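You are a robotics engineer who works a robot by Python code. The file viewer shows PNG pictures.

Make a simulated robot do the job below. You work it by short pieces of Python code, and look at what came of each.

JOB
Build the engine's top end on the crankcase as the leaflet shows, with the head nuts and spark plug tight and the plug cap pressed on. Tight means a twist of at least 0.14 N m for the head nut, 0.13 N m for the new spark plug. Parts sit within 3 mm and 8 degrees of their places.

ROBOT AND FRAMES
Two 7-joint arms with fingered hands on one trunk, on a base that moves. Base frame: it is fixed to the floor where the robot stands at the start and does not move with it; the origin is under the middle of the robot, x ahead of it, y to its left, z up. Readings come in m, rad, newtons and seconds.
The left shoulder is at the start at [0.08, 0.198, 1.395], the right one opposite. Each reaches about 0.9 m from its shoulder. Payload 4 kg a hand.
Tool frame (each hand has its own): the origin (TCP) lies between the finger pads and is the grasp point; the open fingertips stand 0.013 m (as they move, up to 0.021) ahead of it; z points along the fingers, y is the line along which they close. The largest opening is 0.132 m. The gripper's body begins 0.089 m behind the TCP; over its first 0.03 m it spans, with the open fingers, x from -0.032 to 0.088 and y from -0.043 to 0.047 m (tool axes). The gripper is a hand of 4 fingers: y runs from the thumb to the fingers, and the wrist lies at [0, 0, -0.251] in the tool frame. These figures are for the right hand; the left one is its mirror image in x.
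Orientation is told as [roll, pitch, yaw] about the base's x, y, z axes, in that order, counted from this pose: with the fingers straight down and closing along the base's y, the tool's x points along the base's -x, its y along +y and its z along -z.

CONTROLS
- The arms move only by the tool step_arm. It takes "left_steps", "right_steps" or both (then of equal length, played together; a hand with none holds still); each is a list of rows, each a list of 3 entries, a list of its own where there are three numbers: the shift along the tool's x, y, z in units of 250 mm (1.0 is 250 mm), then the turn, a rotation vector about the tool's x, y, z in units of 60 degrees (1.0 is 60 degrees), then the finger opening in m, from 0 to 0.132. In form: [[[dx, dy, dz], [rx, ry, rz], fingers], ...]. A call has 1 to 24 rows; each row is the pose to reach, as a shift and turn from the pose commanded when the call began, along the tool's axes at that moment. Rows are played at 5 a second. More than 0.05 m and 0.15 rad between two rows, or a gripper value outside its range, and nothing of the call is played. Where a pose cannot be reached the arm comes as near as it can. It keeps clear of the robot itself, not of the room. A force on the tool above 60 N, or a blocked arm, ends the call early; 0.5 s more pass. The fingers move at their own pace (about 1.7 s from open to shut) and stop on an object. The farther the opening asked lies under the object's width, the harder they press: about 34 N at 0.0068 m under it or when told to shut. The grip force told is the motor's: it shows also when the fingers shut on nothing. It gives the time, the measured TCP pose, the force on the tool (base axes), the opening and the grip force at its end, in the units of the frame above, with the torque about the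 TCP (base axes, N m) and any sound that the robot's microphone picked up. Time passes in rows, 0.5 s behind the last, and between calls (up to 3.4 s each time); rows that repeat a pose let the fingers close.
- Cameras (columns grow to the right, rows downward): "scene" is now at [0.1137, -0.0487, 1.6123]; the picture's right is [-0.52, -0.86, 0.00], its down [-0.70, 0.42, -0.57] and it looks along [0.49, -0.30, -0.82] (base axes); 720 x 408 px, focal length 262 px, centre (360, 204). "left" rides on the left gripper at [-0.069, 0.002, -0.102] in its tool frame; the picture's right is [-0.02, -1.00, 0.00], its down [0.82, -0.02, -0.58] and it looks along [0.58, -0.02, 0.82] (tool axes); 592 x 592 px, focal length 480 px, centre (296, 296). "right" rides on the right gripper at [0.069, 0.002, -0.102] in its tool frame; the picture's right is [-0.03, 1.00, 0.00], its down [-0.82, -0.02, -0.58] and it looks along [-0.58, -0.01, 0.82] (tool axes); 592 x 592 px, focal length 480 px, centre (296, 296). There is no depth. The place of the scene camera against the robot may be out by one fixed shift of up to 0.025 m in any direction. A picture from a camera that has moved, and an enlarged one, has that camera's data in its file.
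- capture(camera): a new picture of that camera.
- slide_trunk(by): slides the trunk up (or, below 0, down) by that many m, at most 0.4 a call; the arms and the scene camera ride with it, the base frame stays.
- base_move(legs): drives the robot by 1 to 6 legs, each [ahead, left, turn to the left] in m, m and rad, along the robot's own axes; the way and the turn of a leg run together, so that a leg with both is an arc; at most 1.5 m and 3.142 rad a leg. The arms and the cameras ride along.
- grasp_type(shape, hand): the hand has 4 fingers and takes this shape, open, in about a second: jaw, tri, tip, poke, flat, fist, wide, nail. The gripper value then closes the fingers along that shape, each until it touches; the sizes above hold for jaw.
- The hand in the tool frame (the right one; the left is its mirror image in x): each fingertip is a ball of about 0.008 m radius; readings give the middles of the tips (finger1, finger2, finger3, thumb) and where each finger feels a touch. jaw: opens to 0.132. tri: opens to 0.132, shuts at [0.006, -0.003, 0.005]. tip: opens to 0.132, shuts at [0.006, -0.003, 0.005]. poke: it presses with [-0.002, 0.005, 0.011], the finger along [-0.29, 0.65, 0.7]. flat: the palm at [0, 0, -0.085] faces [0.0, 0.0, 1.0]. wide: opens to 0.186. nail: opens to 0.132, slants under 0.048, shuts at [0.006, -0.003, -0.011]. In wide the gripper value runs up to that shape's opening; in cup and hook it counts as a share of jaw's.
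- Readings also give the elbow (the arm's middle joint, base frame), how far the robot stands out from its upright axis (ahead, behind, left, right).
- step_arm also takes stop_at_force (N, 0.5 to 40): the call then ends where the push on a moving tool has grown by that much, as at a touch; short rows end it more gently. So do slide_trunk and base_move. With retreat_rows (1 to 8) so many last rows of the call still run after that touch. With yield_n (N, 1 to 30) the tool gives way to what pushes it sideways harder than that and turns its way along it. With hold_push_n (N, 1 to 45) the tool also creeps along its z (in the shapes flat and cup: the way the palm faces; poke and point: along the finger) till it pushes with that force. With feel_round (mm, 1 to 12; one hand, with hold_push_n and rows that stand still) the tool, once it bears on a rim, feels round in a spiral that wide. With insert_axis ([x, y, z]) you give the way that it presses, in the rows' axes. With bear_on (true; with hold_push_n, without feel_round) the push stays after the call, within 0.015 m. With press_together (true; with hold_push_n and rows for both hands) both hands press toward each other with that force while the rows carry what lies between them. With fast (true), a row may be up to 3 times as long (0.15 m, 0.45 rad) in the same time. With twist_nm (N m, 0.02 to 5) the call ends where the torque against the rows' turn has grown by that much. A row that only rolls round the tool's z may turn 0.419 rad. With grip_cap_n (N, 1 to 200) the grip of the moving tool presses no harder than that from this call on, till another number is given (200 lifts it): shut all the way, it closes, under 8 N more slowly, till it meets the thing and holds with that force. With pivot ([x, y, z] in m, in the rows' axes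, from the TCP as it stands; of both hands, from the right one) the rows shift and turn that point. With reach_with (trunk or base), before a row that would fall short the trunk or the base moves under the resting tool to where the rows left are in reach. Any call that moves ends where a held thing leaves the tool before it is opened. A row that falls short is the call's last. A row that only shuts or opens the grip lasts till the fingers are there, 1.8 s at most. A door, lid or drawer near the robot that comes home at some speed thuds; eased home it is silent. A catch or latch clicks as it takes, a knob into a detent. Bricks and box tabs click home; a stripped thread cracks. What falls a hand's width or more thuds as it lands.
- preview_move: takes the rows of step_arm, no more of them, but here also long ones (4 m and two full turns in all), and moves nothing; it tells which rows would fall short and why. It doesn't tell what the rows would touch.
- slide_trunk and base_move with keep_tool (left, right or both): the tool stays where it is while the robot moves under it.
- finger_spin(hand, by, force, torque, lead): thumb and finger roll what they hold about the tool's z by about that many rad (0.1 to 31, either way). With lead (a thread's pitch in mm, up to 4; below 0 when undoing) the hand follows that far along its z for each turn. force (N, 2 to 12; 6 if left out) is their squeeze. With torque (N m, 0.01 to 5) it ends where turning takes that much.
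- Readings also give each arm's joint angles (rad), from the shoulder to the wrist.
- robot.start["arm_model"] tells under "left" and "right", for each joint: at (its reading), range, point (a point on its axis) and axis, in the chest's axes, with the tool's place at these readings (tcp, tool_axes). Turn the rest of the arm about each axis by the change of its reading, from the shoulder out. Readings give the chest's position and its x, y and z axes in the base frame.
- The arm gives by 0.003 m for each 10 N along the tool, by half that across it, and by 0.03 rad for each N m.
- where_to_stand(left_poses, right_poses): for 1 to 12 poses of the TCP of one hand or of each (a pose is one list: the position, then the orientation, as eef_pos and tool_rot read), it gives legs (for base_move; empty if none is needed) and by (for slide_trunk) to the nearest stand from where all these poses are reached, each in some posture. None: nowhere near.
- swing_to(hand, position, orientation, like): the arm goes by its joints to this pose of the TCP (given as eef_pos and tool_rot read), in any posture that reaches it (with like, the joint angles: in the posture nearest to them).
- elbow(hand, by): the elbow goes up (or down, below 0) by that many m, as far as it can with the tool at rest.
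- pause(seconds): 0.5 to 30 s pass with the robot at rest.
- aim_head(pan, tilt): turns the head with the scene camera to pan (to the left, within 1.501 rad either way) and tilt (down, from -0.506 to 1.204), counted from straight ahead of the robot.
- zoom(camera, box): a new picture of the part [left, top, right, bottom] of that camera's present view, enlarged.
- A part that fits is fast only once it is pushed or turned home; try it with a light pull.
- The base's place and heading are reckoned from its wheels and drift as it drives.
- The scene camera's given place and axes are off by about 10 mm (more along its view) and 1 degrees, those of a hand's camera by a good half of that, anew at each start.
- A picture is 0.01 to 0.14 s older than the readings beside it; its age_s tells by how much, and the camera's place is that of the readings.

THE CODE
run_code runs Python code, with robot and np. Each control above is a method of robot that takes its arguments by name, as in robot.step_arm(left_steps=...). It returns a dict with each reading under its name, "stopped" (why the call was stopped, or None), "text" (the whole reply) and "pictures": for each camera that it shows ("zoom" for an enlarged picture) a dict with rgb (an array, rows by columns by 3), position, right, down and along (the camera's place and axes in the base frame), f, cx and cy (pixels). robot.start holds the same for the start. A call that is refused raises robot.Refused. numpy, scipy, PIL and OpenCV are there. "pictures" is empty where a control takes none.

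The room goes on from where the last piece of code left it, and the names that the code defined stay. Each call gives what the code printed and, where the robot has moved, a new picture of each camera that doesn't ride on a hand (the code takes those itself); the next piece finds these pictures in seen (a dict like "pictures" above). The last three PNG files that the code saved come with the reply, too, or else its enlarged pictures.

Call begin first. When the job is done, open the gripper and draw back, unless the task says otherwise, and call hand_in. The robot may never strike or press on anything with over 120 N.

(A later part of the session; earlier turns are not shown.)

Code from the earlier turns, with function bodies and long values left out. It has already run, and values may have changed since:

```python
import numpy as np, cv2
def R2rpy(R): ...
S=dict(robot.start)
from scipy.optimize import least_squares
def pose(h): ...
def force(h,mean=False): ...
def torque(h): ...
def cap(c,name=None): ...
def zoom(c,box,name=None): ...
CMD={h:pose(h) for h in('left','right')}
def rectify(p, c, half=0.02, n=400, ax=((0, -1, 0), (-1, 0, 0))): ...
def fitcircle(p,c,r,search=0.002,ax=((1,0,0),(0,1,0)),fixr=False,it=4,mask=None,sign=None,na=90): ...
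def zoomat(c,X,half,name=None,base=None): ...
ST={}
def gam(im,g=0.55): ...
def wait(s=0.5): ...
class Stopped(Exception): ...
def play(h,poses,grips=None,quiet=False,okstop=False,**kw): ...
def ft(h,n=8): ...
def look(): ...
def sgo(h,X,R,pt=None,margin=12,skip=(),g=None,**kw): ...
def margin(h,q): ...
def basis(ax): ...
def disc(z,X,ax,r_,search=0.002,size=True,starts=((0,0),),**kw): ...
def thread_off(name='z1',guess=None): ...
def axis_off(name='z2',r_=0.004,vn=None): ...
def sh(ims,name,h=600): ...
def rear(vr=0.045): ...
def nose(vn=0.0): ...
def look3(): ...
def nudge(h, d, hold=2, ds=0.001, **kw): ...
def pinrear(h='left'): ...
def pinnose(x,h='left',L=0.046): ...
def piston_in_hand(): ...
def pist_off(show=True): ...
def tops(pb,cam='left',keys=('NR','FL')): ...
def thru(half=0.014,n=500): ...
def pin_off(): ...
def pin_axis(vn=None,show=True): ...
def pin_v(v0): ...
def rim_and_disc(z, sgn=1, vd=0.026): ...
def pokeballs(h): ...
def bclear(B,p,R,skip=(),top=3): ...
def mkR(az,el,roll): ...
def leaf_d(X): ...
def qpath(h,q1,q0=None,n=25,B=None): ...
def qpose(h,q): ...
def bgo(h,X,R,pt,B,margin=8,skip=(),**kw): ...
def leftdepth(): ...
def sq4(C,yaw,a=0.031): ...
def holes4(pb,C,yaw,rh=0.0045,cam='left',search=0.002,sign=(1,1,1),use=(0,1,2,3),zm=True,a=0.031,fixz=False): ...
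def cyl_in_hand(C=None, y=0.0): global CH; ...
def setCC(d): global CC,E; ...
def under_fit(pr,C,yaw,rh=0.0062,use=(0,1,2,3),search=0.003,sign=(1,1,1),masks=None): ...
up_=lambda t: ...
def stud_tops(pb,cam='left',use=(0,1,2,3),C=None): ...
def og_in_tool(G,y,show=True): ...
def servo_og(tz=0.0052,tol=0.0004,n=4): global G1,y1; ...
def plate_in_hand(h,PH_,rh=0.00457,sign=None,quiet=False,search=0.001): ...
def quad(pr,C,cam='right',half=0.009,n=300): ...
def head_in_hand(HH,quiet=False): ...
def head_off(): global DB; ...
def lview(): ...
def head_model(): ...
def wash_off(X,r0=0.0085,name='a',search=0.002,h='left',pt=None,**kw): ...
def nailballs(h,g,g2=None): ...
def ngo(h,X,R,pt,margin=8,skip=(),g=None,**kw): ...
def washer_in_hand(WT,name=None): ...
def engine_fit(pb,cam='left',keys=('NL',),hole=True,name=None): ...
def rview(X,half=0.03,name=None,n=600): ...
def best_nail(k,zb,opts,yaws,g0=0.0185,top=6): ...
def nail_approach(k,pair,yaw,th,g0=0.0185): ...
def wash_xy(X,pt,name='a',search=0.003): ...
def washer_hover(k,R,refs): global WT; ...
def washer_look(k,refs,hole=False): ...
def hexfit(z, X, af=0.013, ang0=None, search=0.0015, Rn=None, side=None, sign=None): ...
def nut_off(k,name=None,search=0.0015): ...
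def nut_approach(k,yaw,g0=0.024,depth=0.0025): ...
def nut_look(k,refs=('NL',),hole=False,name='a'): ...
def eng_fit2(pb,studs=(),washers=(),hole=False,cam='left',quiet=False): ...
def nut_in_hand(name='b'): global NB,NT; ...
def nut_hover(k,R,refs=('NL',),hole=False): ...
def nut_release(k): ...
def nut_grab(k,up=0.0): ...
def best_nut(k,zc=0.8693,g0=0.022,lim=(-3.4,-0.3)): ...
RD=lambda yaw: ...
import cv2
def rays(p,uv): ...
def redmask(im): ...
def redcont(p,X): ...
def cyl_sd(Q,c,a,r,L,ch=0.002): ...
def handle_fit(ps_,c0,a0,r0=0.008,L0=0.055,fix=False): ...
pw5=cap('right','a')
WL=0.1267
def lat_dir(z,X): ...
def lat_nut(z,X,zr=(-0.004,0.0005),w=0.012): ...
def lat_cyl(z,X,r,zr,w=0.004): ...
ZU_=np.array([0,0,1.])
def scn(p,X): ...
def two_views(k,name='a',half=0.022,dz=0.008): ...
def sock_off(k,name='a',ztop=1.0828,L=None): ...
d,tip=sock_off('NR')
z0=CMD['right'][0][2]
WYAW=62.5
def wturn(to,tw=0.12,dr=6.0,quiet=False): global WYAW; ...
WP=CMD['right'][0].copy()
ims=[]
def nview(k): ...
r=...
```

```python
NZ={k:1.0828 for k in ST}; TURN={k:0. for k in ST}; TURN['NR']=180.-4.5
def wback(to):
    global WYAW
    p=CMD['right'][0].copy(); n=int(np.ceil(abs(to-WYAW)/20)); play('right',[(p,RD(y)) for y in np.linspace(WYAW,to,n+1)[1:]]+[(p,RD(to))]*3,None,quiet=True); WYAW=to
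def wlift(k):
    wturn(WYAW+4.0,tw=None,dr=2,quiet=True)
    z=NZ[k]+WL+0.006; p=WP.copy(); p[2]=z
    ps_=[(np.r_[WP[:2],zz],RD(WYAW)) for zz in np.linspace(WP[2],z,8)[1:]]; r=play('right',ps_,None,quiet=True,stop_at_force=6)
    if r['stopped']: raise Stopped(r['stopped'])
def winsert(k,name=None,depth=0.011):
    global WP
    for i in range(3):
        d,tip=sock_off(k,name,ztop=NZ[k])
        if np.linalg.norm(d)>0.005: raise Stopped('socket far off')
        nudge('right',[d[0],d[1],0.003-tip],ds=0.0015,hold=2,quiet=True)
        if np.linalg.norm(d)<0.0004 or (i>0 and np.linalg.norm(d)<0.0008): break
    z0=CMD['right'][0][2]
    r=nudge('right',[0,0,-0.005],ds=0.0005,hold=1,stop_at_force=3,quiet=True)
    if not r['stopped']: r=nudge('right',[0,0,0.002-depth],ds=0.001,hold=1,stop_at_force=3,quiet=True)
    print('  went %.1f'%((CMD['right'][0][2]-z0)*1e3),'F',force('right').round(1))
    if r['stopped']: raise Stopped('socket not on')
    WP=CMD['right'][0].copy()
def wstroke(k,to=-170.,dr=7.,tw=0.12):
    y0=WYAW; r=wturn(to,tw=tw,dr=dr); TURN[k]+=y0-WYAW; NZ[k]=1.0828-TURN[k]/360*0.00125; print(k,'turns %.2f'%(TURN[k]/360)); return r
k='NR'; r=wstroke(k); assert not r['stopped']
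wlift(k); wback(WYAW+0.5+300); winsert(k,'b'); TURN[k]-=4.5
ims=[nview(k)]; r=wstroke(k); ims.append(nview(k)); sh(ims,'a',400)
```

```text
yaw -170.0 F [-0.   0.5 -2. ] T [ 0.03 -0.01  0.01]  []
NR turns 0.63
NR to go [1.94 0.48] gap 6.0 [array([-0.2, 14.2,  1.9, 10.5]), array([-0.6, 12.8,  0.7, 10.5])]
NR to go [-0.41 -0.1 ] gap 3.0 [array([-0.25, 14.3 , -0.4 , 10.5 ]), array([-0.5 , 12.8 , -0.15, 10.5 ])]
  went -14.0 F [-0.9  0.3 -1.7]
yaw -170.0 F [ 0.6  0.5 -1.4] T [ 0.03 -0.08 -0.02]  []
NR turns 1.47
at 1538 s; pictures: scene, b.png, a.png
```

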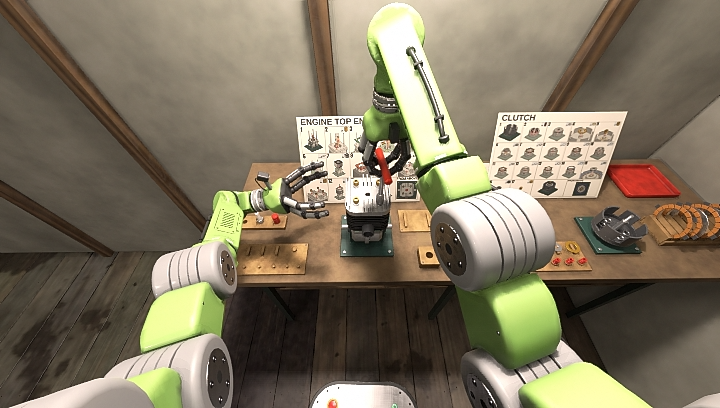

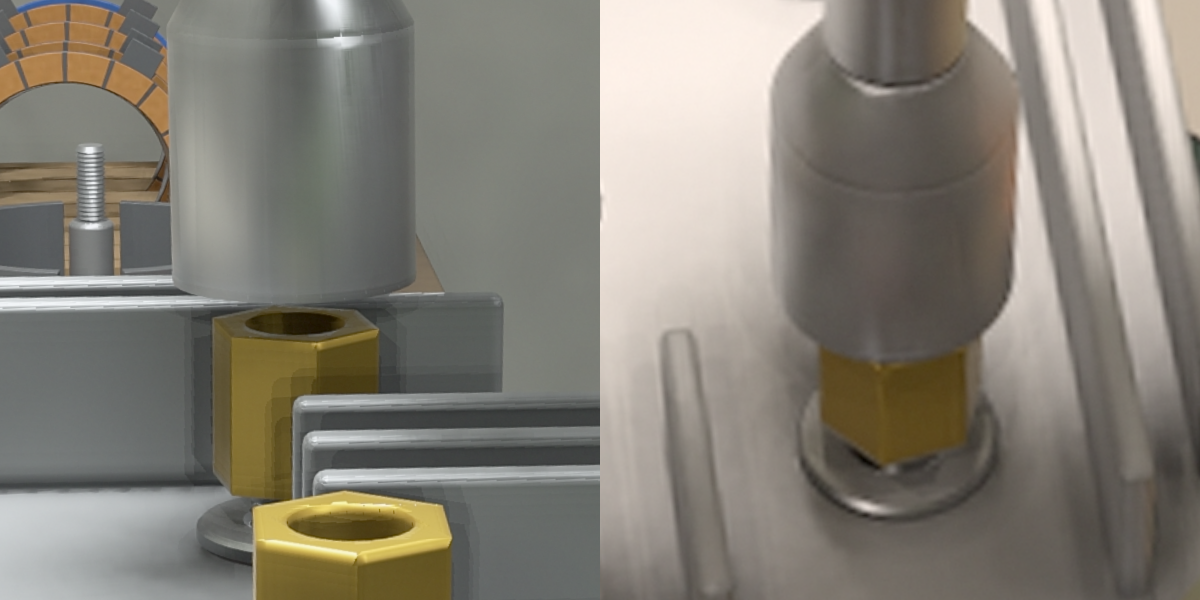

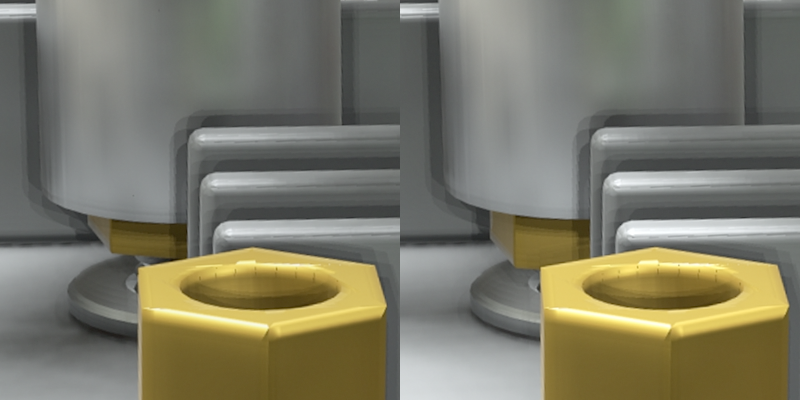

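```python
NSC={}
def sock_off(k,name='a',ztop=1.0828):
    zl,zs_=two_views(k,name,half=0.026,dz=0.002); X=np.array([*ST[k][:2],ztop]); tip=CMD['right'][0][2]-WL-ztop; A=[];b=[];info=[]
    for z in (zl,zs_):
        X0=scn(z,X) if z is zs_ else X
        n,wn=lat_nut(z,X0,(-0.015,-0.008) if z is zs_ else (-0.004,0.0005))
        if z is zs_:
            Xw=X0.copy(); Xw[2]+=1.0640-ztop; e1=lat_dir(z,Xw); e2=np.cross(e1,ZU_)
            c,rr,e=fitcircle(z,Xw+e1*n,0.0085,0.0012,ax=(e1,e2),fixr=True,mask=lambda t:np.sin(t)>-0.2); nw=(c-Xw)@e1; info.append('w %.2f'%(nw*1e3))
            if k not in NSC and wn>0.0132: NSC[k]=n-nw
            if k in NSC: n=nw+NSC[k]
        c,rr=lat_cyl(z,X0+lat_dir(z,X)*n,0.0105,(tip+0.002,tip+0.012)); A.append(lat_dir(z,X)[:2]); b.append(-c); info.append(np.round([n*1e3,wn*1e3,c*1e3,rr*1e3],2).tolist())
    d=np.linalg.solve(np.array(A),np.array(b)); print(k,'to go',(d*1e3).round(2),'gap %.1f'%(tip*1e3),info); return d,tip
NSC['NR']=0.0002
def wcycle(k,dr=7.,tw=0.12,name=None):
    wlift(k); wback(WYAW+0.5+300 if WYAW+300.5<146 else WYAW+0.5+60*np.floor((146-WYAW)/60)); winsert(k,name); TURN[k]-=4.5
    return wstroke(k,dr=dr,tw=tw)
ims=[]
for i in range(2):
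    r=wcycle(k,name='b'); ims.append(nview(k))
    if r['stopped']: break
sh(ims,'a',400)
```

```text
NR to go [0.33 1.87] gap 6.0 [[-0.3, 14.2, 0.2, 10.5], 'w -0.37', [-0.17, 12.9, 1.9, 10.8]]
NR to go [0.38 1.92] gap 3.0 [[-0.55, 14.3, 0.25, 10.5], 'w -0.46', [-0.26, 13.0, 1.95, 10.8]]
NR to go [0.36 3.03] gap 3.0 [[-0.3, 14.2, 0.15, 10.4], 'w -0.40', [-0.2, 12.9, 3.05, 10.3]]
  went -14.0 F [-0.9 -0.1 -1.6]
yaw -170.0 F [-0.5 -0.6 -1.4] T [-0.    0.01 -0.01]  []
NR turns 2.30
NR to go [-0.02  1.21] gap 6.0 [[-0.3, 14.2, -0.1, 10.2], 'w 0.37', [0.57, 12.9, 1.2, 10.7]]
NR to go [0.36 2.27] gap 3.0 [[-0.55, 14.1, 0.2, 10.5], 'w 0.29', [0.49, 13.0, 2.3, 10.4]]
NR to go [0.63 1.84] gap 3.0 [[-0.55, 14.1, 0.5, 10.8], 'w 0.33', [0.53, 12.9, 1.9, 10.8]]
  went -14.0 F [-1.4 -0.7 -1.5]
yaw -170.0 F [ 0.3  1.  -1.4] T [-0.03 -0.02 -0.02]  []
NR turns 3.13
at 1586 s; pictures: scene, b.png, a.png
```

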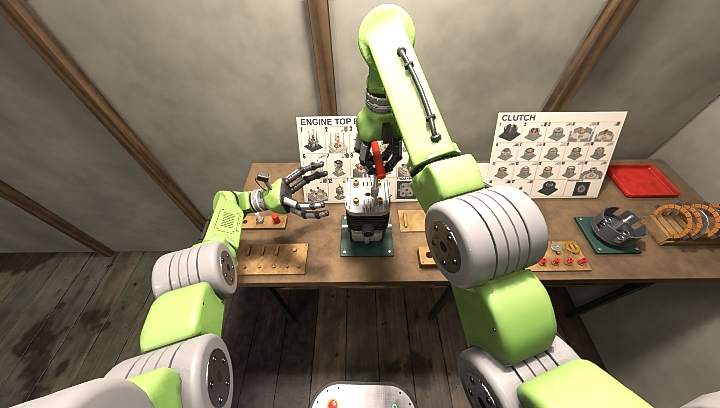

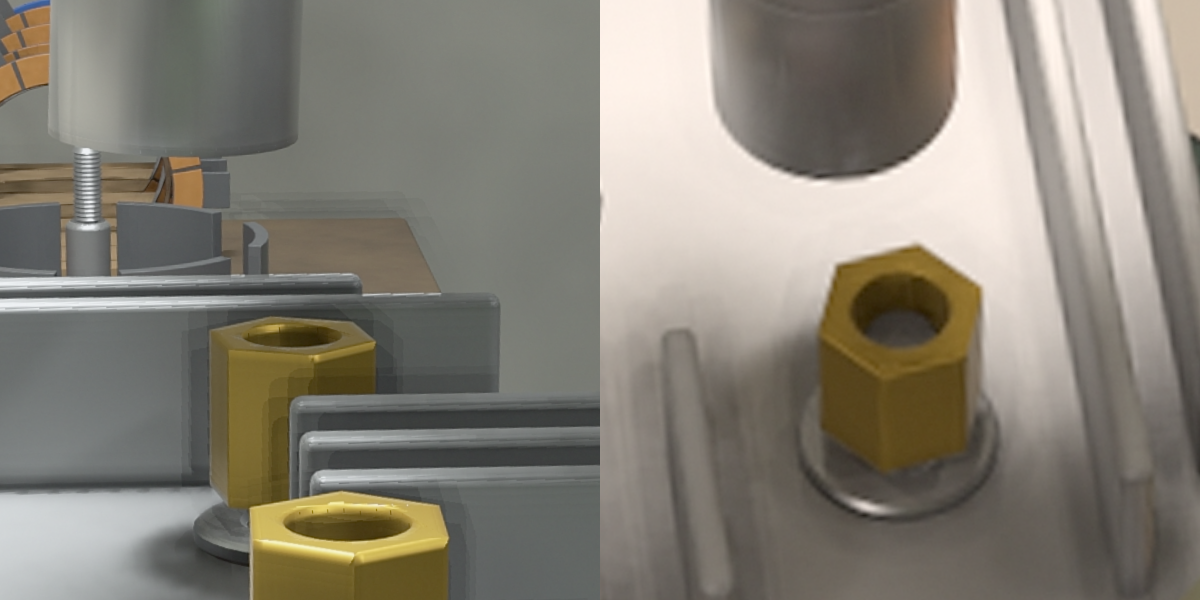

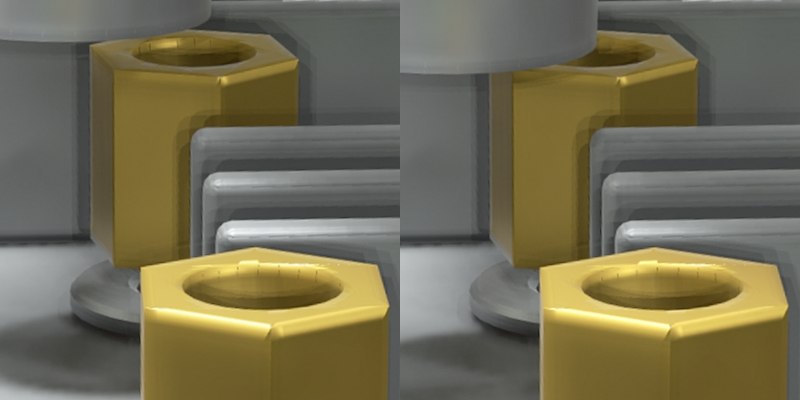

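```python
print(pose('right')[0],CMD['right'][0],WP,WL,NZ,WYAW); print(S['right_touch'],S['right_gripper_width'],S['right_fingertips'],S['right_grip_force']); print(S['text'].split('\n')[-1])
cap('right','a'); cap('left','b'); z1=zoom('scene',[350,130,420,215],'c')
```

```text
[ 0.6412 -0.1345  1.1956] [ 0.6424 -0.1345  1.1956] [ 0.6424 -0.1345  1.1956] 0.1267 {'NR': 1.0788833333333334, 'NL': 1.0828, 'FR': 1.0828, 'FL': 1.0828} -170.0
[[0.0191, 0.0097, 0.0034], [-0.0178, 0.0084, 0.0031], [-0.0188, -0.009, 0.0031], [0.0178, -0.0065, 0.003]] 0.0015 [[0.0179, 0.0043, 0.0018], [-0.0177, 0.0027, 0.0027], [-0.0179, -0.004, 0.0038], [0.0195, -0.0054, 0.003]] 28.1
stops so far: 5, the hardest at 118 N
at 1586 s; pictures: a.png, b.png, c.png
```

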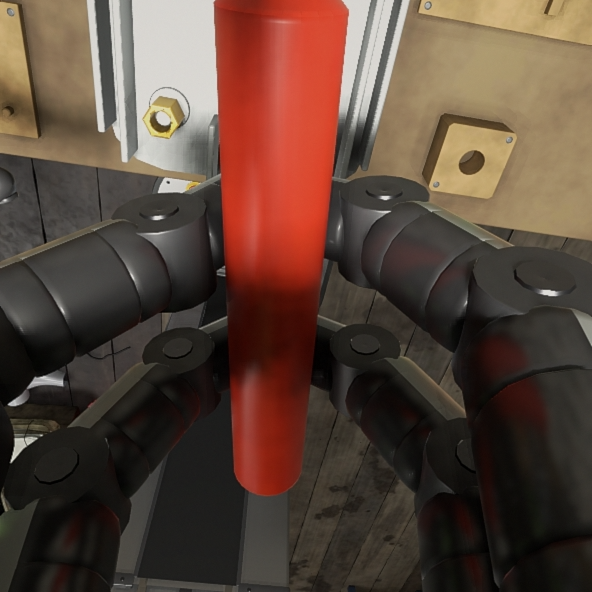

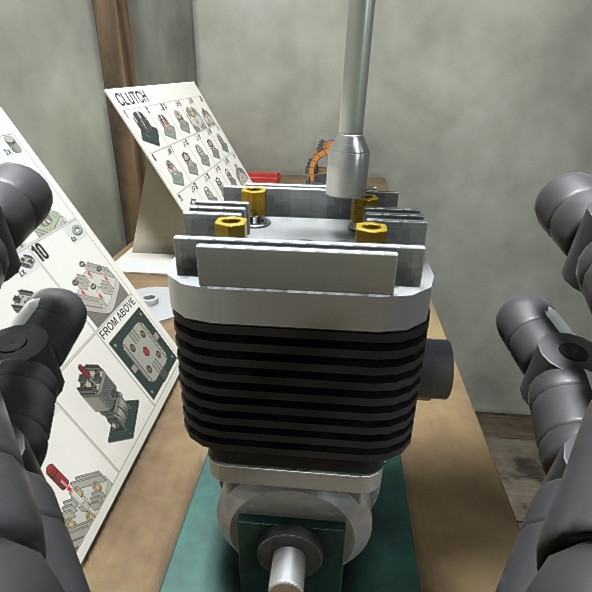

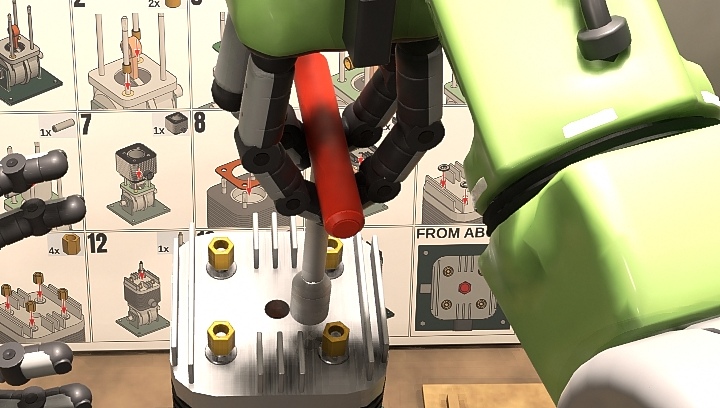

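```python
print([l for l in S['text'].split('\n') if 'touch' in l])
def handle_tool(p,z0=0.004):
    tp,tR=p['tool']; m=redmask(p['rgb']); m=cv2.morphologyEx(m,cv2.MORPH_CLOSE,np.ones((5,5),np.uint8)); cs,_=cv2.findContours(m,cv2.RETR_EXTERNAL,cv2.CHAIN_APPROX_NONE)
    c=max(cs,key=cv2.contourArea)[:,0,:][::3]; c=c[(c[:,1]>4)]; D=rays(p,c)@tR; o=tR.T@(p['position']-tp)
    def un(x): a=np.array([1,x[3],0.]); return x[:3],a/np.linalg.norm(a)
    def f(x):
        c_,a=un(x); w=o-c_; da=D@a; t=(-(D@w)+da*(w@a))/(1-da**2); s=np.clip((w@a)+t*da,-0.055,0.055); t=((c_+s[:,None]*a-o)*D).sum(1)
        T=t[:,None]+np.linspace(-0.012,0.012,49)[None]; return cyl_sd(o+D[:,None,:]*T[...,None],c_,a,0.0089,0.055).min(1)
    so=least_squares(f,[0,0,z0,0],loss='cauchy',f_scale=0.0003,x_scale=[1e-3]*3+[0.02]); print('handle in tool',(so.x[:3]*1e3).round(1),'ang %.1f'%np.degrees(so.x[3]),'res %.2f'%(np.median(np.abs(so.fun))*1e3)); return so.x
h0=handle_tool(pw5); h1=handle_tool(cap('right'),-0.008)
nudge('right',[0,0,0.006],ds=0.002,hold=0,quiet=True)
nudge('right',[0.6388-0.6424,-0.147+0.1345,0],ds=0.003,hold=2)
two_views('NR',half=0.03,dz=0.008);
```

```text
[]
handle in tool [0.  0.5 2.3] ang 2.6 res 0.17
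handle in tool [  8.2   0.9 -15.4] ang 4.6 res 0.15
R t=1588.8 pos [ 0.6376 -0.1478  1.202 ] rpy [-0.006 -0.003 -2.964] F [ 0.1 -0.5 -1.8] mF [ 0.    0.03 -1.52] T [-0.01  0.01  0.  ] w 0.0015 gf 28.1
at 1589 s; pictures: scene, a.png
```

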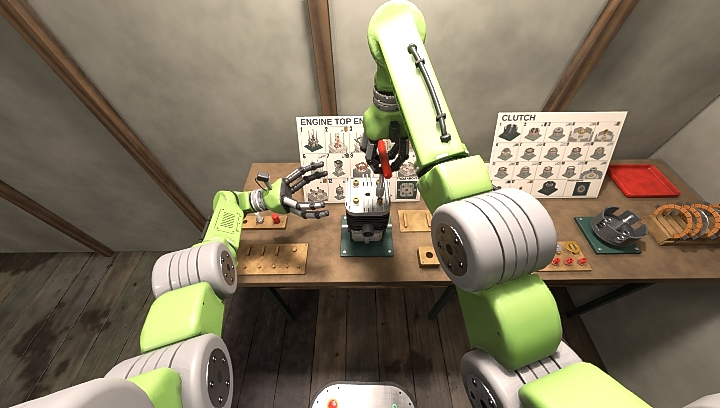

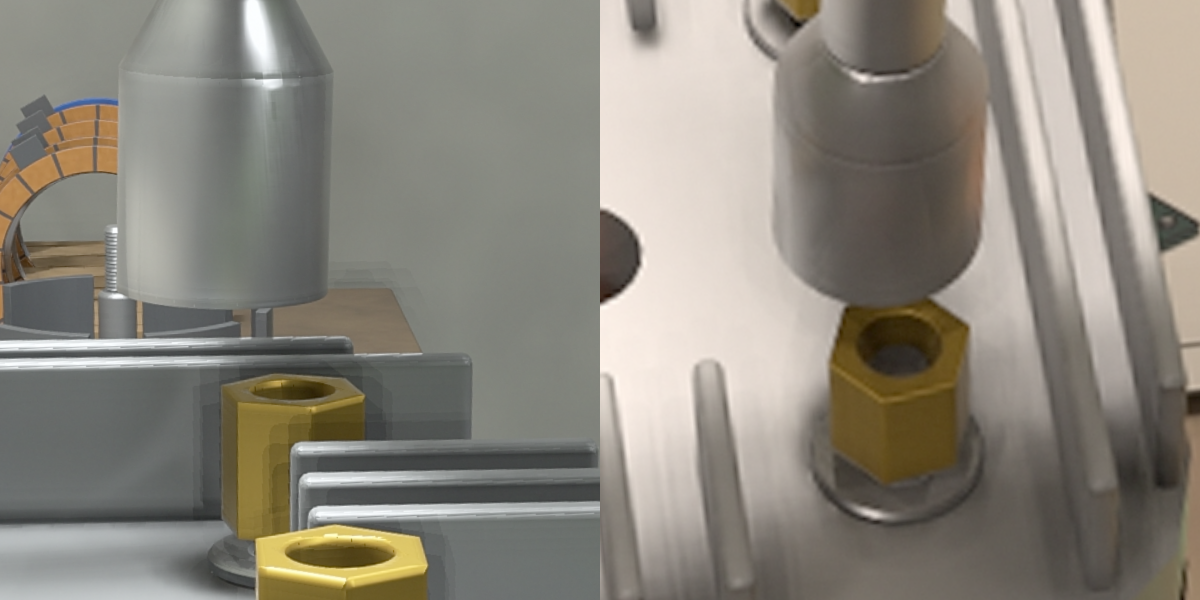

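```python
TURN['NR']=1.47*360; NZ['NR']=1.0828-1.47*0.00125
def nut_angle(k):
    ps_=cap('scene'); X=scn(ps_,np.array([*ST[k][:2],NZ[k]])); z=zoomat('scene',X,0.02,None,ps_); c,a,s=hexfit(z,X,search=0.0024); print(k,'angle %.1f sc %.0f'%(np.degrees(a),s),((c-X)*1e3).round(1)); return np.degrees(a)
a=nut_angle('NR')
WL=0.1102
nudge('right',[-0.007,-0.0022,0],ds=0.002,hold=0,quiet=True)
wback(-180+a+4.6 if abs(a-12)<6 else -163.4)
d,tip=sock_off(k,'a',ztop=NZ[k])
```

```text
NR angle 9.6 sc 39 [ 2.4 -0.3  0. ]
NR to go [0.83 1.21] gap 10.5 [[-0.35, 14.3, 0.75, 10.5], 'w -0.45', [-0.25, 12.7, 1.3, 10.5]]
at 1591 s; pictures: scene, a.png
```

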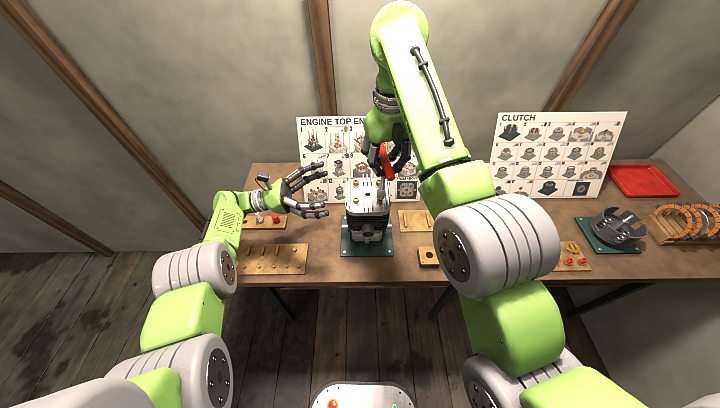

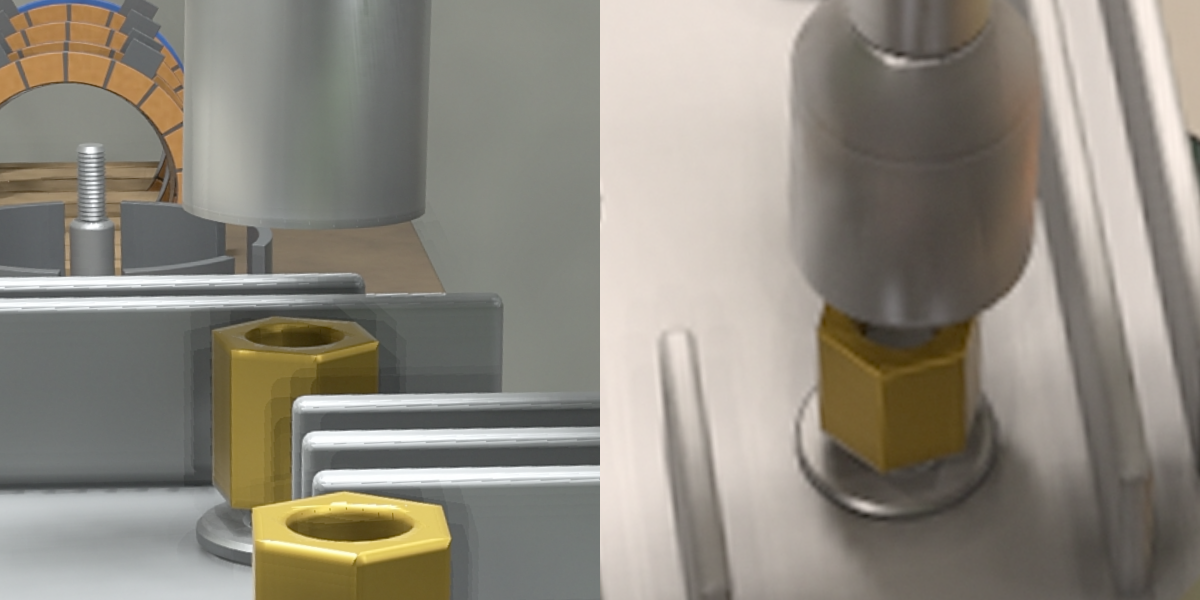

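```python
wback(-164.4)
for i in range(2):
    d,tip=sock_off(k,None,ztop=NZ[k]); assert np.linalg.norm(d)<0.003
    nudge('right',[d[0],d[1],0.003-tip],ds=0.0015,hold=3,quiet=True)
d,tip=sock_off(k,'b',ztop=NZ[k])
if np.linalg.norm(d)<0.0007:
    nudge('right',[d[0],d[1],0],hold=2,quiet=True)
    nudge('right',[0,0,-0.0065],ds=0.0005,hold=2,stop_at_force=3)
    two_views(k,'a',half=0.026,dz=0.002)
```

```text
NR to go [-0.34  0.89] gap 10.5 [[-0.5, 14.2, -0.4, 10.5], 'w -0.49', [-0.29, 12.7, 0.85, 10.5]]
NR to go [-0.84  0.2 ] gap 3.0 [[-0.25, 14.3, -0.85, 10.5], 'w -0.61', [-0.41, 12.8, 0.1, 10.4]]
NR to go [0.67 0.33] gap 3.0 [[-0.6, 14.2, 0.65, 10.5], 'w -0.87', [-0.67, 12.8, 0.4, 10.5]]
at 1595 s; pictures: scene, b.png
```

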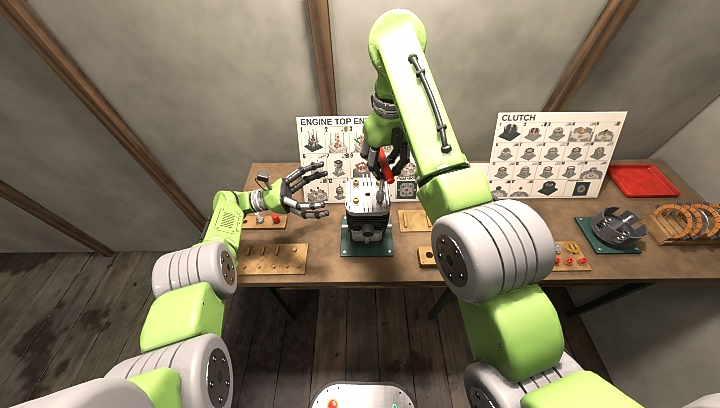

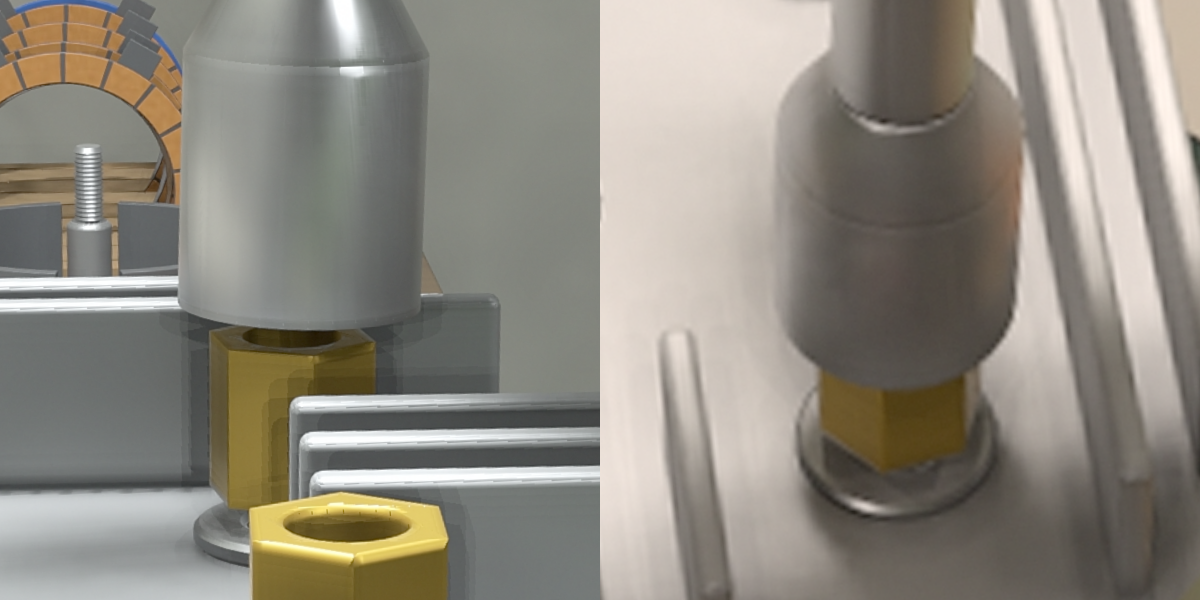

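```python
nudge('right',[0.0004,-0.0003,0],hold=3,quiet=True)
nudge('right',[0,0,-0.0062],ds=0.0005,hold=2,stop_at_force=3)
two_views(k,'a',half=0.026,dz=0.002);
```

```text
R t=1598.6 pos [ 0.6296 -0.1495  1.1889] rpy [ 0.     0.002 -2.867] F [-0.1 -0.5 -2. ] mF [-0.05  0.03 -1.42] T [-0.06  0.03 -0.03] w 0.0015 gf 27.7
at 1599 s; pictures: scene, a.png
```

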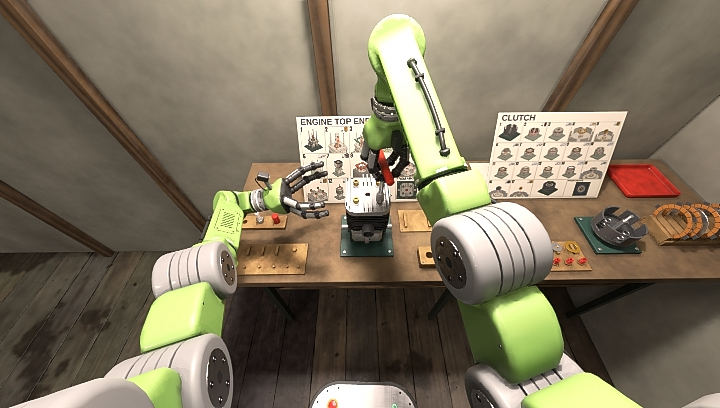

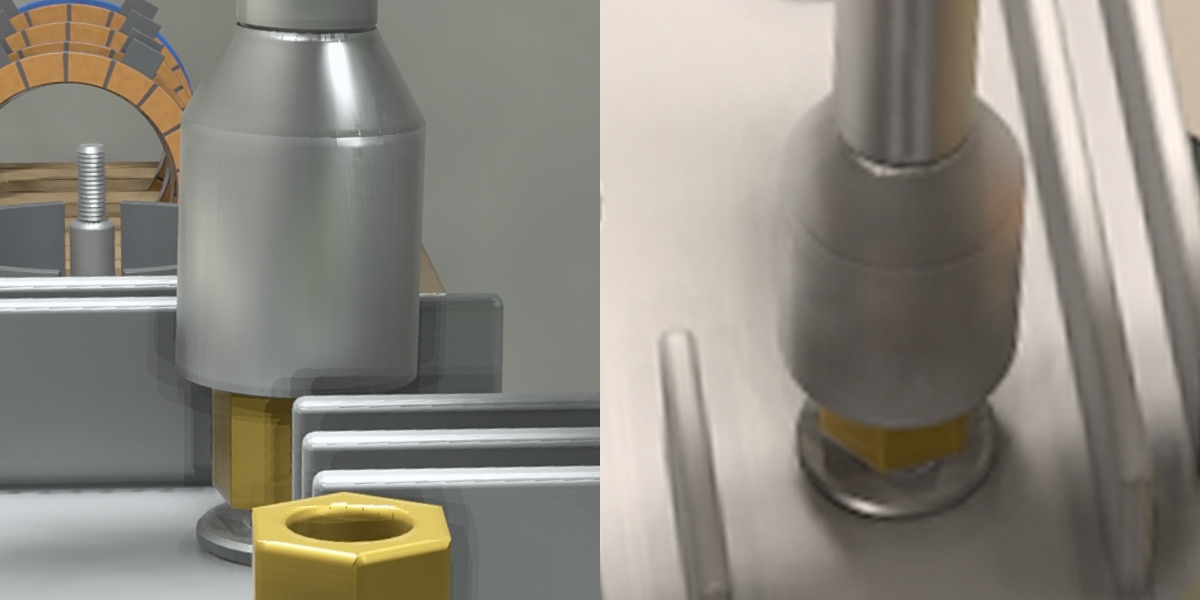

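```python
nudge('right',[0,0,-0.0145],ds=0.001,hold=3,stop_at_force=3)
two_views(k,'b',half=0.026,dz=0.002)
play('right',[CMD['right']]*3,0.06)
pr=cap('right','a'); h2=handle_tool(pr,-0.016); tp,tR=pr['tool']; print(tp+tR@h2[:3], CMD['right'][0]+CMD['right'][1]@h2[:3])
```

```text
R t=1602.4 pos [ 0.6303 -0.1498  1.1744] rpy [ 0.     0.002 -2.867] F [ 0.6  0.  -0.6] mF [0.27 0.01 0.32] T [-0.02  0.01  0.  ] w 0.0015 gf 27.9
R t=1603.8 pos [ 0.6302 -0.1497  1.1744] rpy [ 0.     0.002 -2.867] F [-1.1  0.6  0.5] mF [-0.09  0.2   0.07] T [ 0.01 -0.01 -0.01] w 0.0602 gf 0.1
handle in tool [  7.8  -0.8 -14.9] ang 5.2 res 0.08
[ 0.6378 -0.1465  1.1893] [ 0.6383 -0.1455  1.1884]
at 1604 s; pictures: scene, b.png, a.png
```

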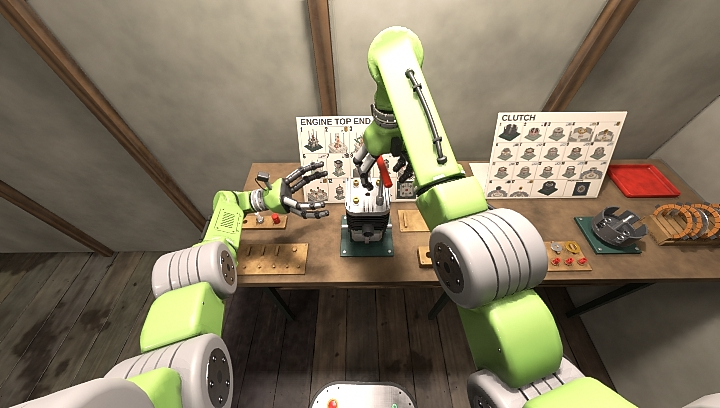

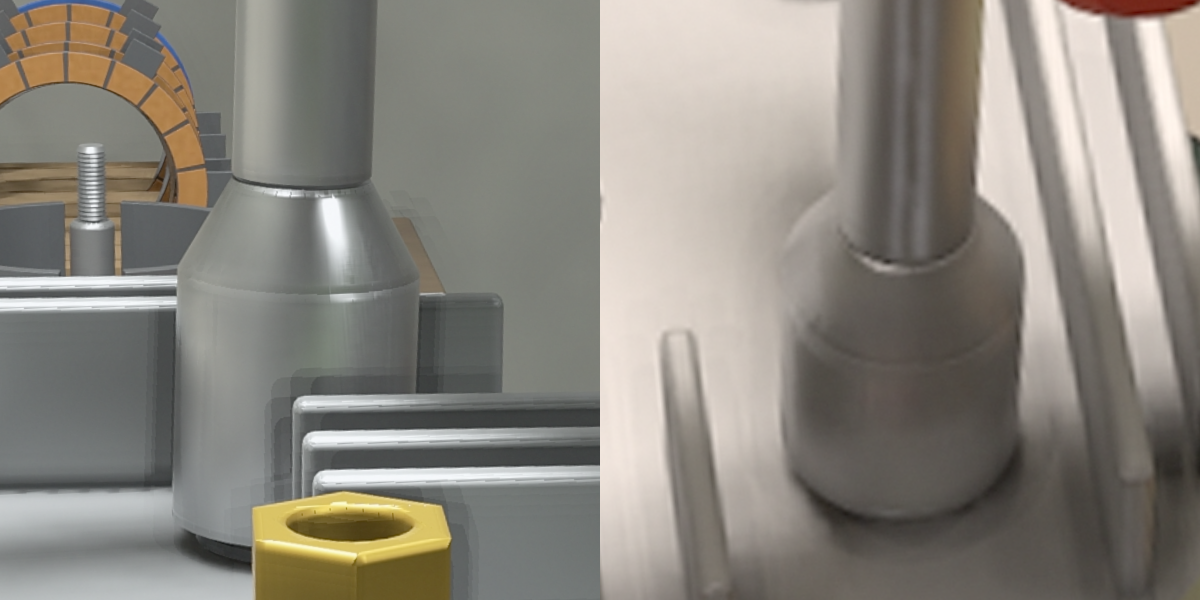

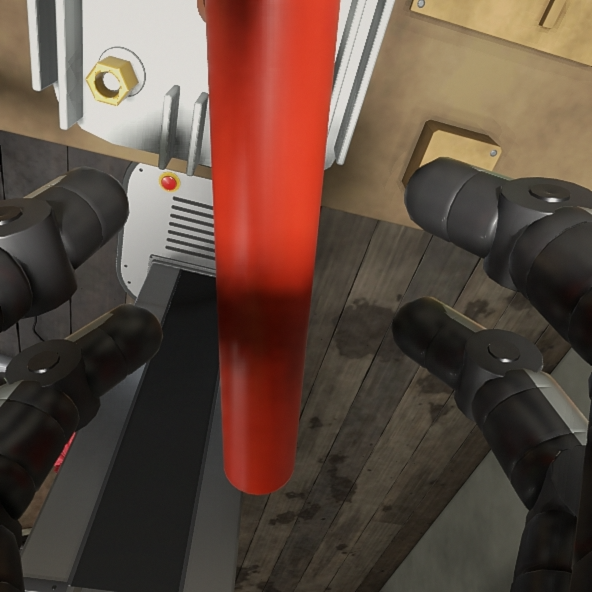

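```python
WAX={'NR':np.array([0.6384,-0.1470])}; ZG=1.1932
play('right',[CMD['right']]*6,0.132,quiet=True)
nudge('right',np.r_[WAX[k],ZG]-CMD['right'][0],ds=0.005,hold=0,quiet=True)
WP=CMD['right'][0].copy()
wback(-169.6+180+2.6)
play('right',[CMD['right']]*2,0.04,quiet=True)
pr=cap('right'); h2=handle_tool(pr,0.004)
play('right',[CMD['right']]*3,0.0,grip_cap_n=4)
def contact_dz(n=3):
    o=[]
    for i in range(n):
        r=wait(0.5); t=[x for x in r.get('right_touch',[]) if x is not None and not isinstance(x,str)]
        if len(t)==4: o.append(np.mean([x[2] for x in t])-np.mean([x[2] for x in r['right_fingertips']]))
    print('handle below ball centres by %.2f mm'%(np.mean(o)*2.2e3),'w',r['right_gripper_width']); return np.mean(o)*2.2
dz=contact_dz(); h3=handle_tool(cap('right','a'),0.004)
```

```text
handle in tool [-2.4  0.9  6.2] ang 2.5 res 0.10
R t=1614.2 pos [ 0.6374 -0.1479  1.1934] rpy [0.004 0.006 0.226] F [0.1 0.  0.7] mF [-0.14 -0.01  0.23] T [-0.01  0.03  0.01] w 0.0135 gf 3.6
   | right_touch: [[0.0195, 0.0096, 0.004], [-0.0187, 0.0079, 0.0036], [-0.019, -0.0102, 0.0033], [0.0179, -0.0082, 0.004]]
handle below ball centres by -2.53 mm w 0.0125
handle in tool [-2.2 -0.5  4.3] ang 2.7 res 0.21
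at 1616 s; pictures: scene, a.png
```

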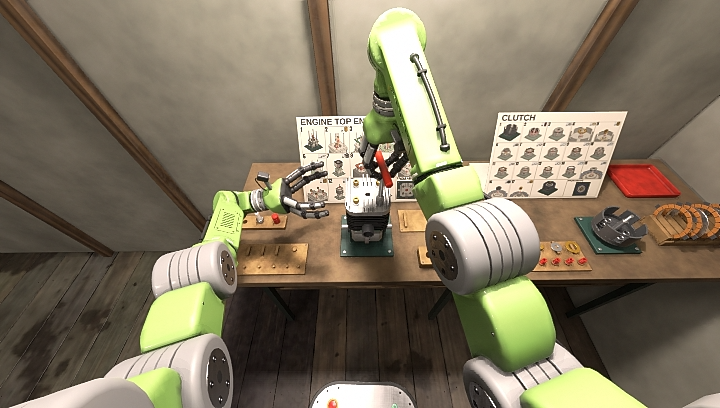

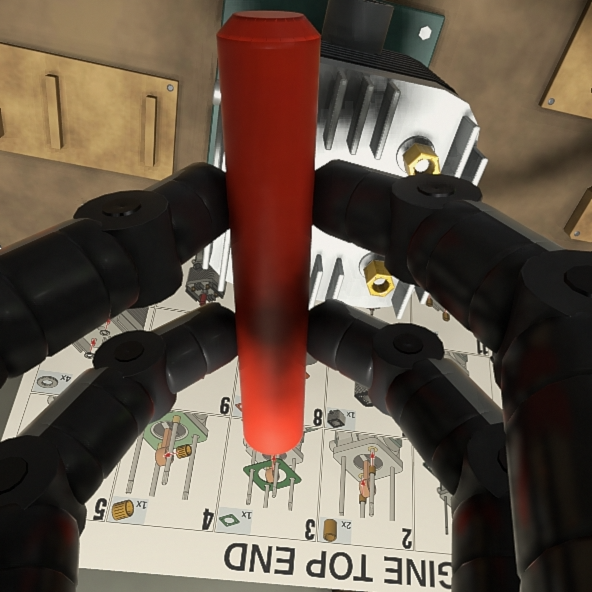

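```python
play('right',[CMD['right']]*2,0.03,quiet=True)
ZG=1.195; nudge('right',np.r_[WAX[k],ZG]-CMD['right'][0],ds=0.005,hold=2,quiet=True); WP=CMD['right'][0].copy()
play('right',[CMD['right']]*3,0.0,grip_cap_n=14)
dz=contact_dz(4); h3=handle_tool(cap('right'),0.004); print(S['right_fingertips'],S['right_mean force'])
```

```text
R t=1619.7 pos [ 0.6373 -0.1479  1.1954] rpy [0.002 0.006 0.226] F [0.  0.7 0.5] mF [-0.24  0.14  0.17] T [0.02 0.01 0.01] w 0.0149 gf 14.0
   | right_touch: [[0.0185, 0.0082, 0.0037], [-0.0182, 0.0091, 0.0038], [-0.0195, -0.0089, 0.004], [0.0188, -0.0086, 0.0042]]
handle below ball centres by -1.69 mm w 0.0149
handle in tool [-1.9 -0.6  5.9] ang 1.1 res 0.17
[[0.018, 0.0141, 0.0056], [-0.0179, 0.0134, 0.0045], [-0.0183, -0.0146, 0.0048], [0.0184, -0.0136, 0.0051]] [0.13, -0.06, -0.35]
at 1622 s; pictures: scene
```

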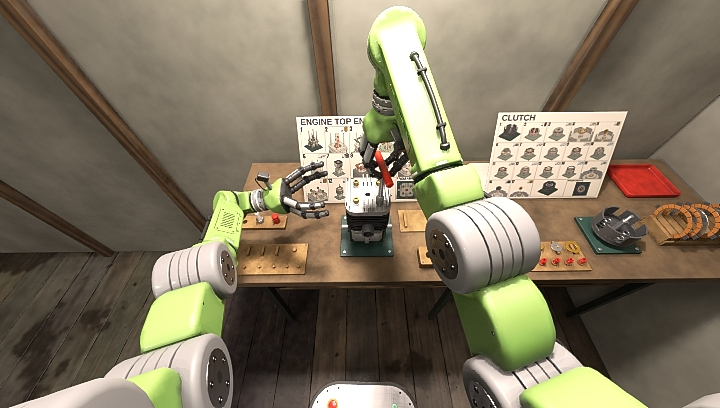

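```python
play('right',[CMD['right']]*2,0.03,quiet=True)
ZG=1.1963; nudge('right',np.r_[WAX[k],ZG]-CMD['right'][0],ds=0.005,hold=2,quiet=True); WP=CMD['right'][0].copy()
play('right',[CMD['right']]*3,0.0,grip_cap_n=14)
dz=contact_dz(4); h3=handle_tool(cap('right'),0.004); print(S['right_fingertips'],S['right_mean force'])
```

```text
R t=1625.5 pos [ 0.6369 -0.1487  1.1962] rpy [0.002 0.004 0.225] F [-1.2  0.2 -0.1] mF [-0.08  0.12  0.02] T [-0.01 -0.01 -0.01] w 0.0151 gf 14.2
   | right_touch: [[0.0175, 0.0085, 0.0057], [-0.0182, 0.0089, 0.0055], [-0.0183, -0.0088, 0.0061], [0.019, -0.009, 0.0051]]
handle below ball centres by 1.87 mm w 0.0151
handle in tool [-1.9 -0.6  8.5] ang -0.7 res 0.19
[[0.0183, 0.0143, 0.0048], [-0.0179, 0.0143, 0.0058], [-0.0183, -0.0138, 0.0054], [0.019, -0.015, 0.0038]] [0.1, 0.32, -0.28]
at 1628 s; pictures: scene
```

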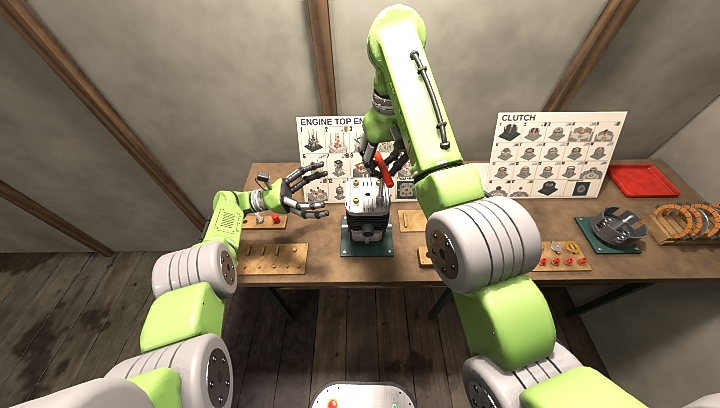

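```python
ZG=1.1960
def sound(r): return [l for l in r['text'].split('\n') if any(w in l.lower() for w in('sound','heard','click','crack','thud'))]
def wregrip(k,cap_=14,z=None,start=None):
    global WP,WYAW
    play('right',[CMD['right']]*2,0.132,quiet=True)
    while S['right_gripper_width']<0.128: play('right',[CMD['right']]*2,0.132,quiet=True)
    WP=np.r_[WAX[k],ZG if z is None else z]; CMD['right']=(WP.copy(),RD(WYAW))
    to=WYAW+180*np.floor(((146 if start is None else start)-WYAW)/180); wback(to)
    play('right',[CMD['right']]*2,0.036,quiet=True)
    h=handle_tool(cap('right'),0.005)
    if abs(h[1])>0.006 or abs(h[0])>0.009 or abs(h[3])>0.2: raise Stopped('handle off')
    if abs(h[3])>0.05: wback(WYAW-np.degrees(h[3]))
    r=play('right',[CMD['right']]*3,0.0,grip_cap_n=cap_,quiet=True)
    if not 0.009<r['right_gripper_width']<0.018: raise Stopped('grip %.4f'%r['right_gripper_width'])
def wstroke(k,to=-170.,dr=7.,tw=0.12):
    y0=WYAW; r=wturn(to,tw=tw,dr=dr); TURN[k]+=y0-WYAW; NZ[k]=1.0828-TURN[k]/360*0.00125; print(k,'turns %.2f'%(TURN[k]/360),'w',r['right_gripper_width'],sound(r)); return r
r=wstroke(k)
for i in range(2):
    if r['stopped']: break
    wregrip(k); r=wstroke(k)
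two_views(k,'a',half=0.026,dz=0.002);
```

```text
yaw -170.0 F [ 1.5  0.5 -0.1] T [ 0.05 -0.07  0.03]  []
NR turns 1.98 w 0.0152 []
handle in tool [-2.2  0.3  9.6] ang -1.3 res 0.09
yaw -170.0 F [1.  0.2 0.1] T [ 0.06 -0.07 -0.01]  []
NR turns 2.48 w 0.0122 []
handle in tool [-2.   0.5  9.4] ang -0.7 res 0.09
yaw -170.0 F [ 2.   0.8 -0.3] T [ 0.   -0.14  0.03]  []
NR turns 2.98 w 0.0116 []
at 1664 s; pictures: scene, a.png
```

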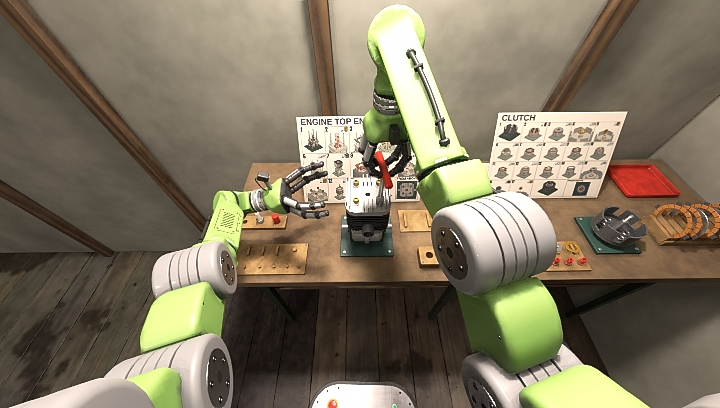

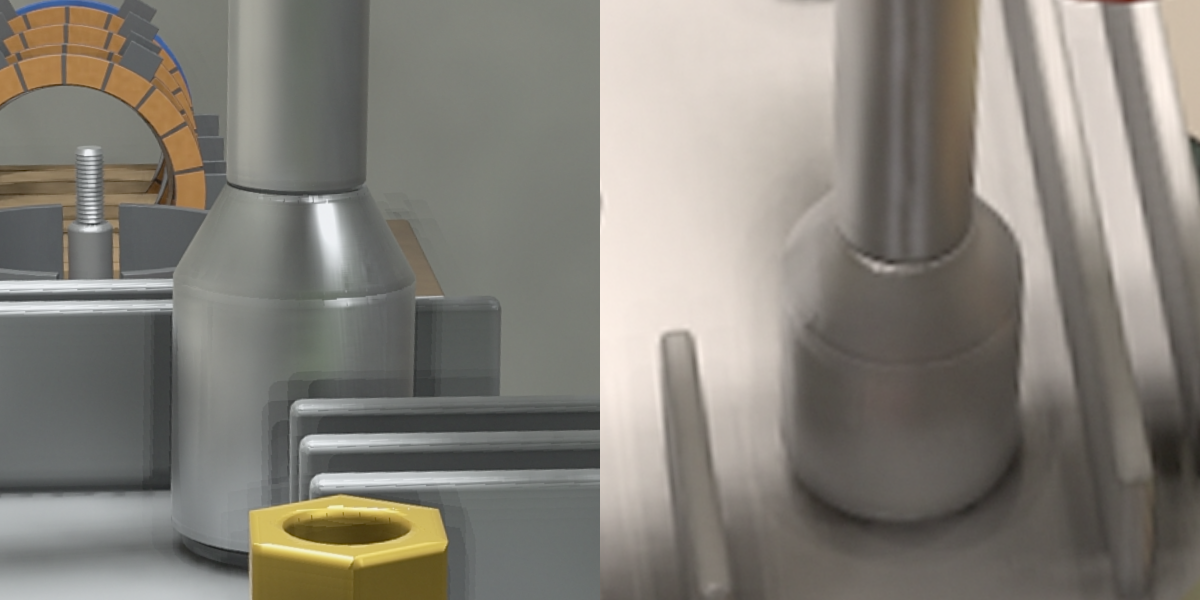

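```python
WAX['NR']=WAX['NR']+[0.0006,0.0003]
for i in range(3):
    wregrip(k,cap_=20); r=wstroke(k,dr=3.5,tw=0.10)
    if r['stopped']: break
r=wait(1.0); print(torque('right'),force('right'),[l for l in r['text'].split('\n') if 'torque' in l])
```

```text
handle in tool [-1.2  0.7 10.2] ang -0.0 res 0.09
yaw -170.0 F [0.2 0.9 1.9] T [ 0.05 -0.07  0.06]  []
NR turns 3.48 w 0.011 []
handle in tool [-2.   0.6  9.7] ang 0.7 res 0.10
yaw -170.0 F [ 1.8  2.  -1.6] T [ 0.05 -0.12  0.18]  []
NR turns 3.98 w 0.0139 []
handle in tool [-1.6  0.1  9.8] ang -4.2 res 0.10
   (cmd reset; err 0.0025 1.382)
R t=1717.6 pos [ 0.6365 -0.1469  1.1963] rpy [0.002 0.005 0.175] F [ 0.3 -0.4  0. ]  T [ 0.04 -0.07 -0.01] w 0.0131 gf 20.2
   | right_touch: [[0.0177, 0.0089, 0.0065], [-0.0179, 0.0092, 0.0062], [-0.0181, -0.0081, 0.0058], [0.0183, -0.0079, 0.006]] | stopped in row 3 (right hand): the torque grew by the amount asked; the commanded pose is now the measured one
yaw 10.0 F [ 0.3 -0.4  0. ] T [ 0.04 -0.07 -0.01] stopped in row 3 (right hand): the torque grew by the amount asked; the commanded pose is now the measured one []
NR turns 3.99 w 0.0131 []
[-0.008  -0.0532 -0.01  ] [0.6815 0.1599 0.    ] ['left_wrist_torque: [0.04, 0.06, 0.02]', 'right_wrist_torque: [-0.02, -0.05, -0.01]']
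at 1719 s; pictures: scene
```

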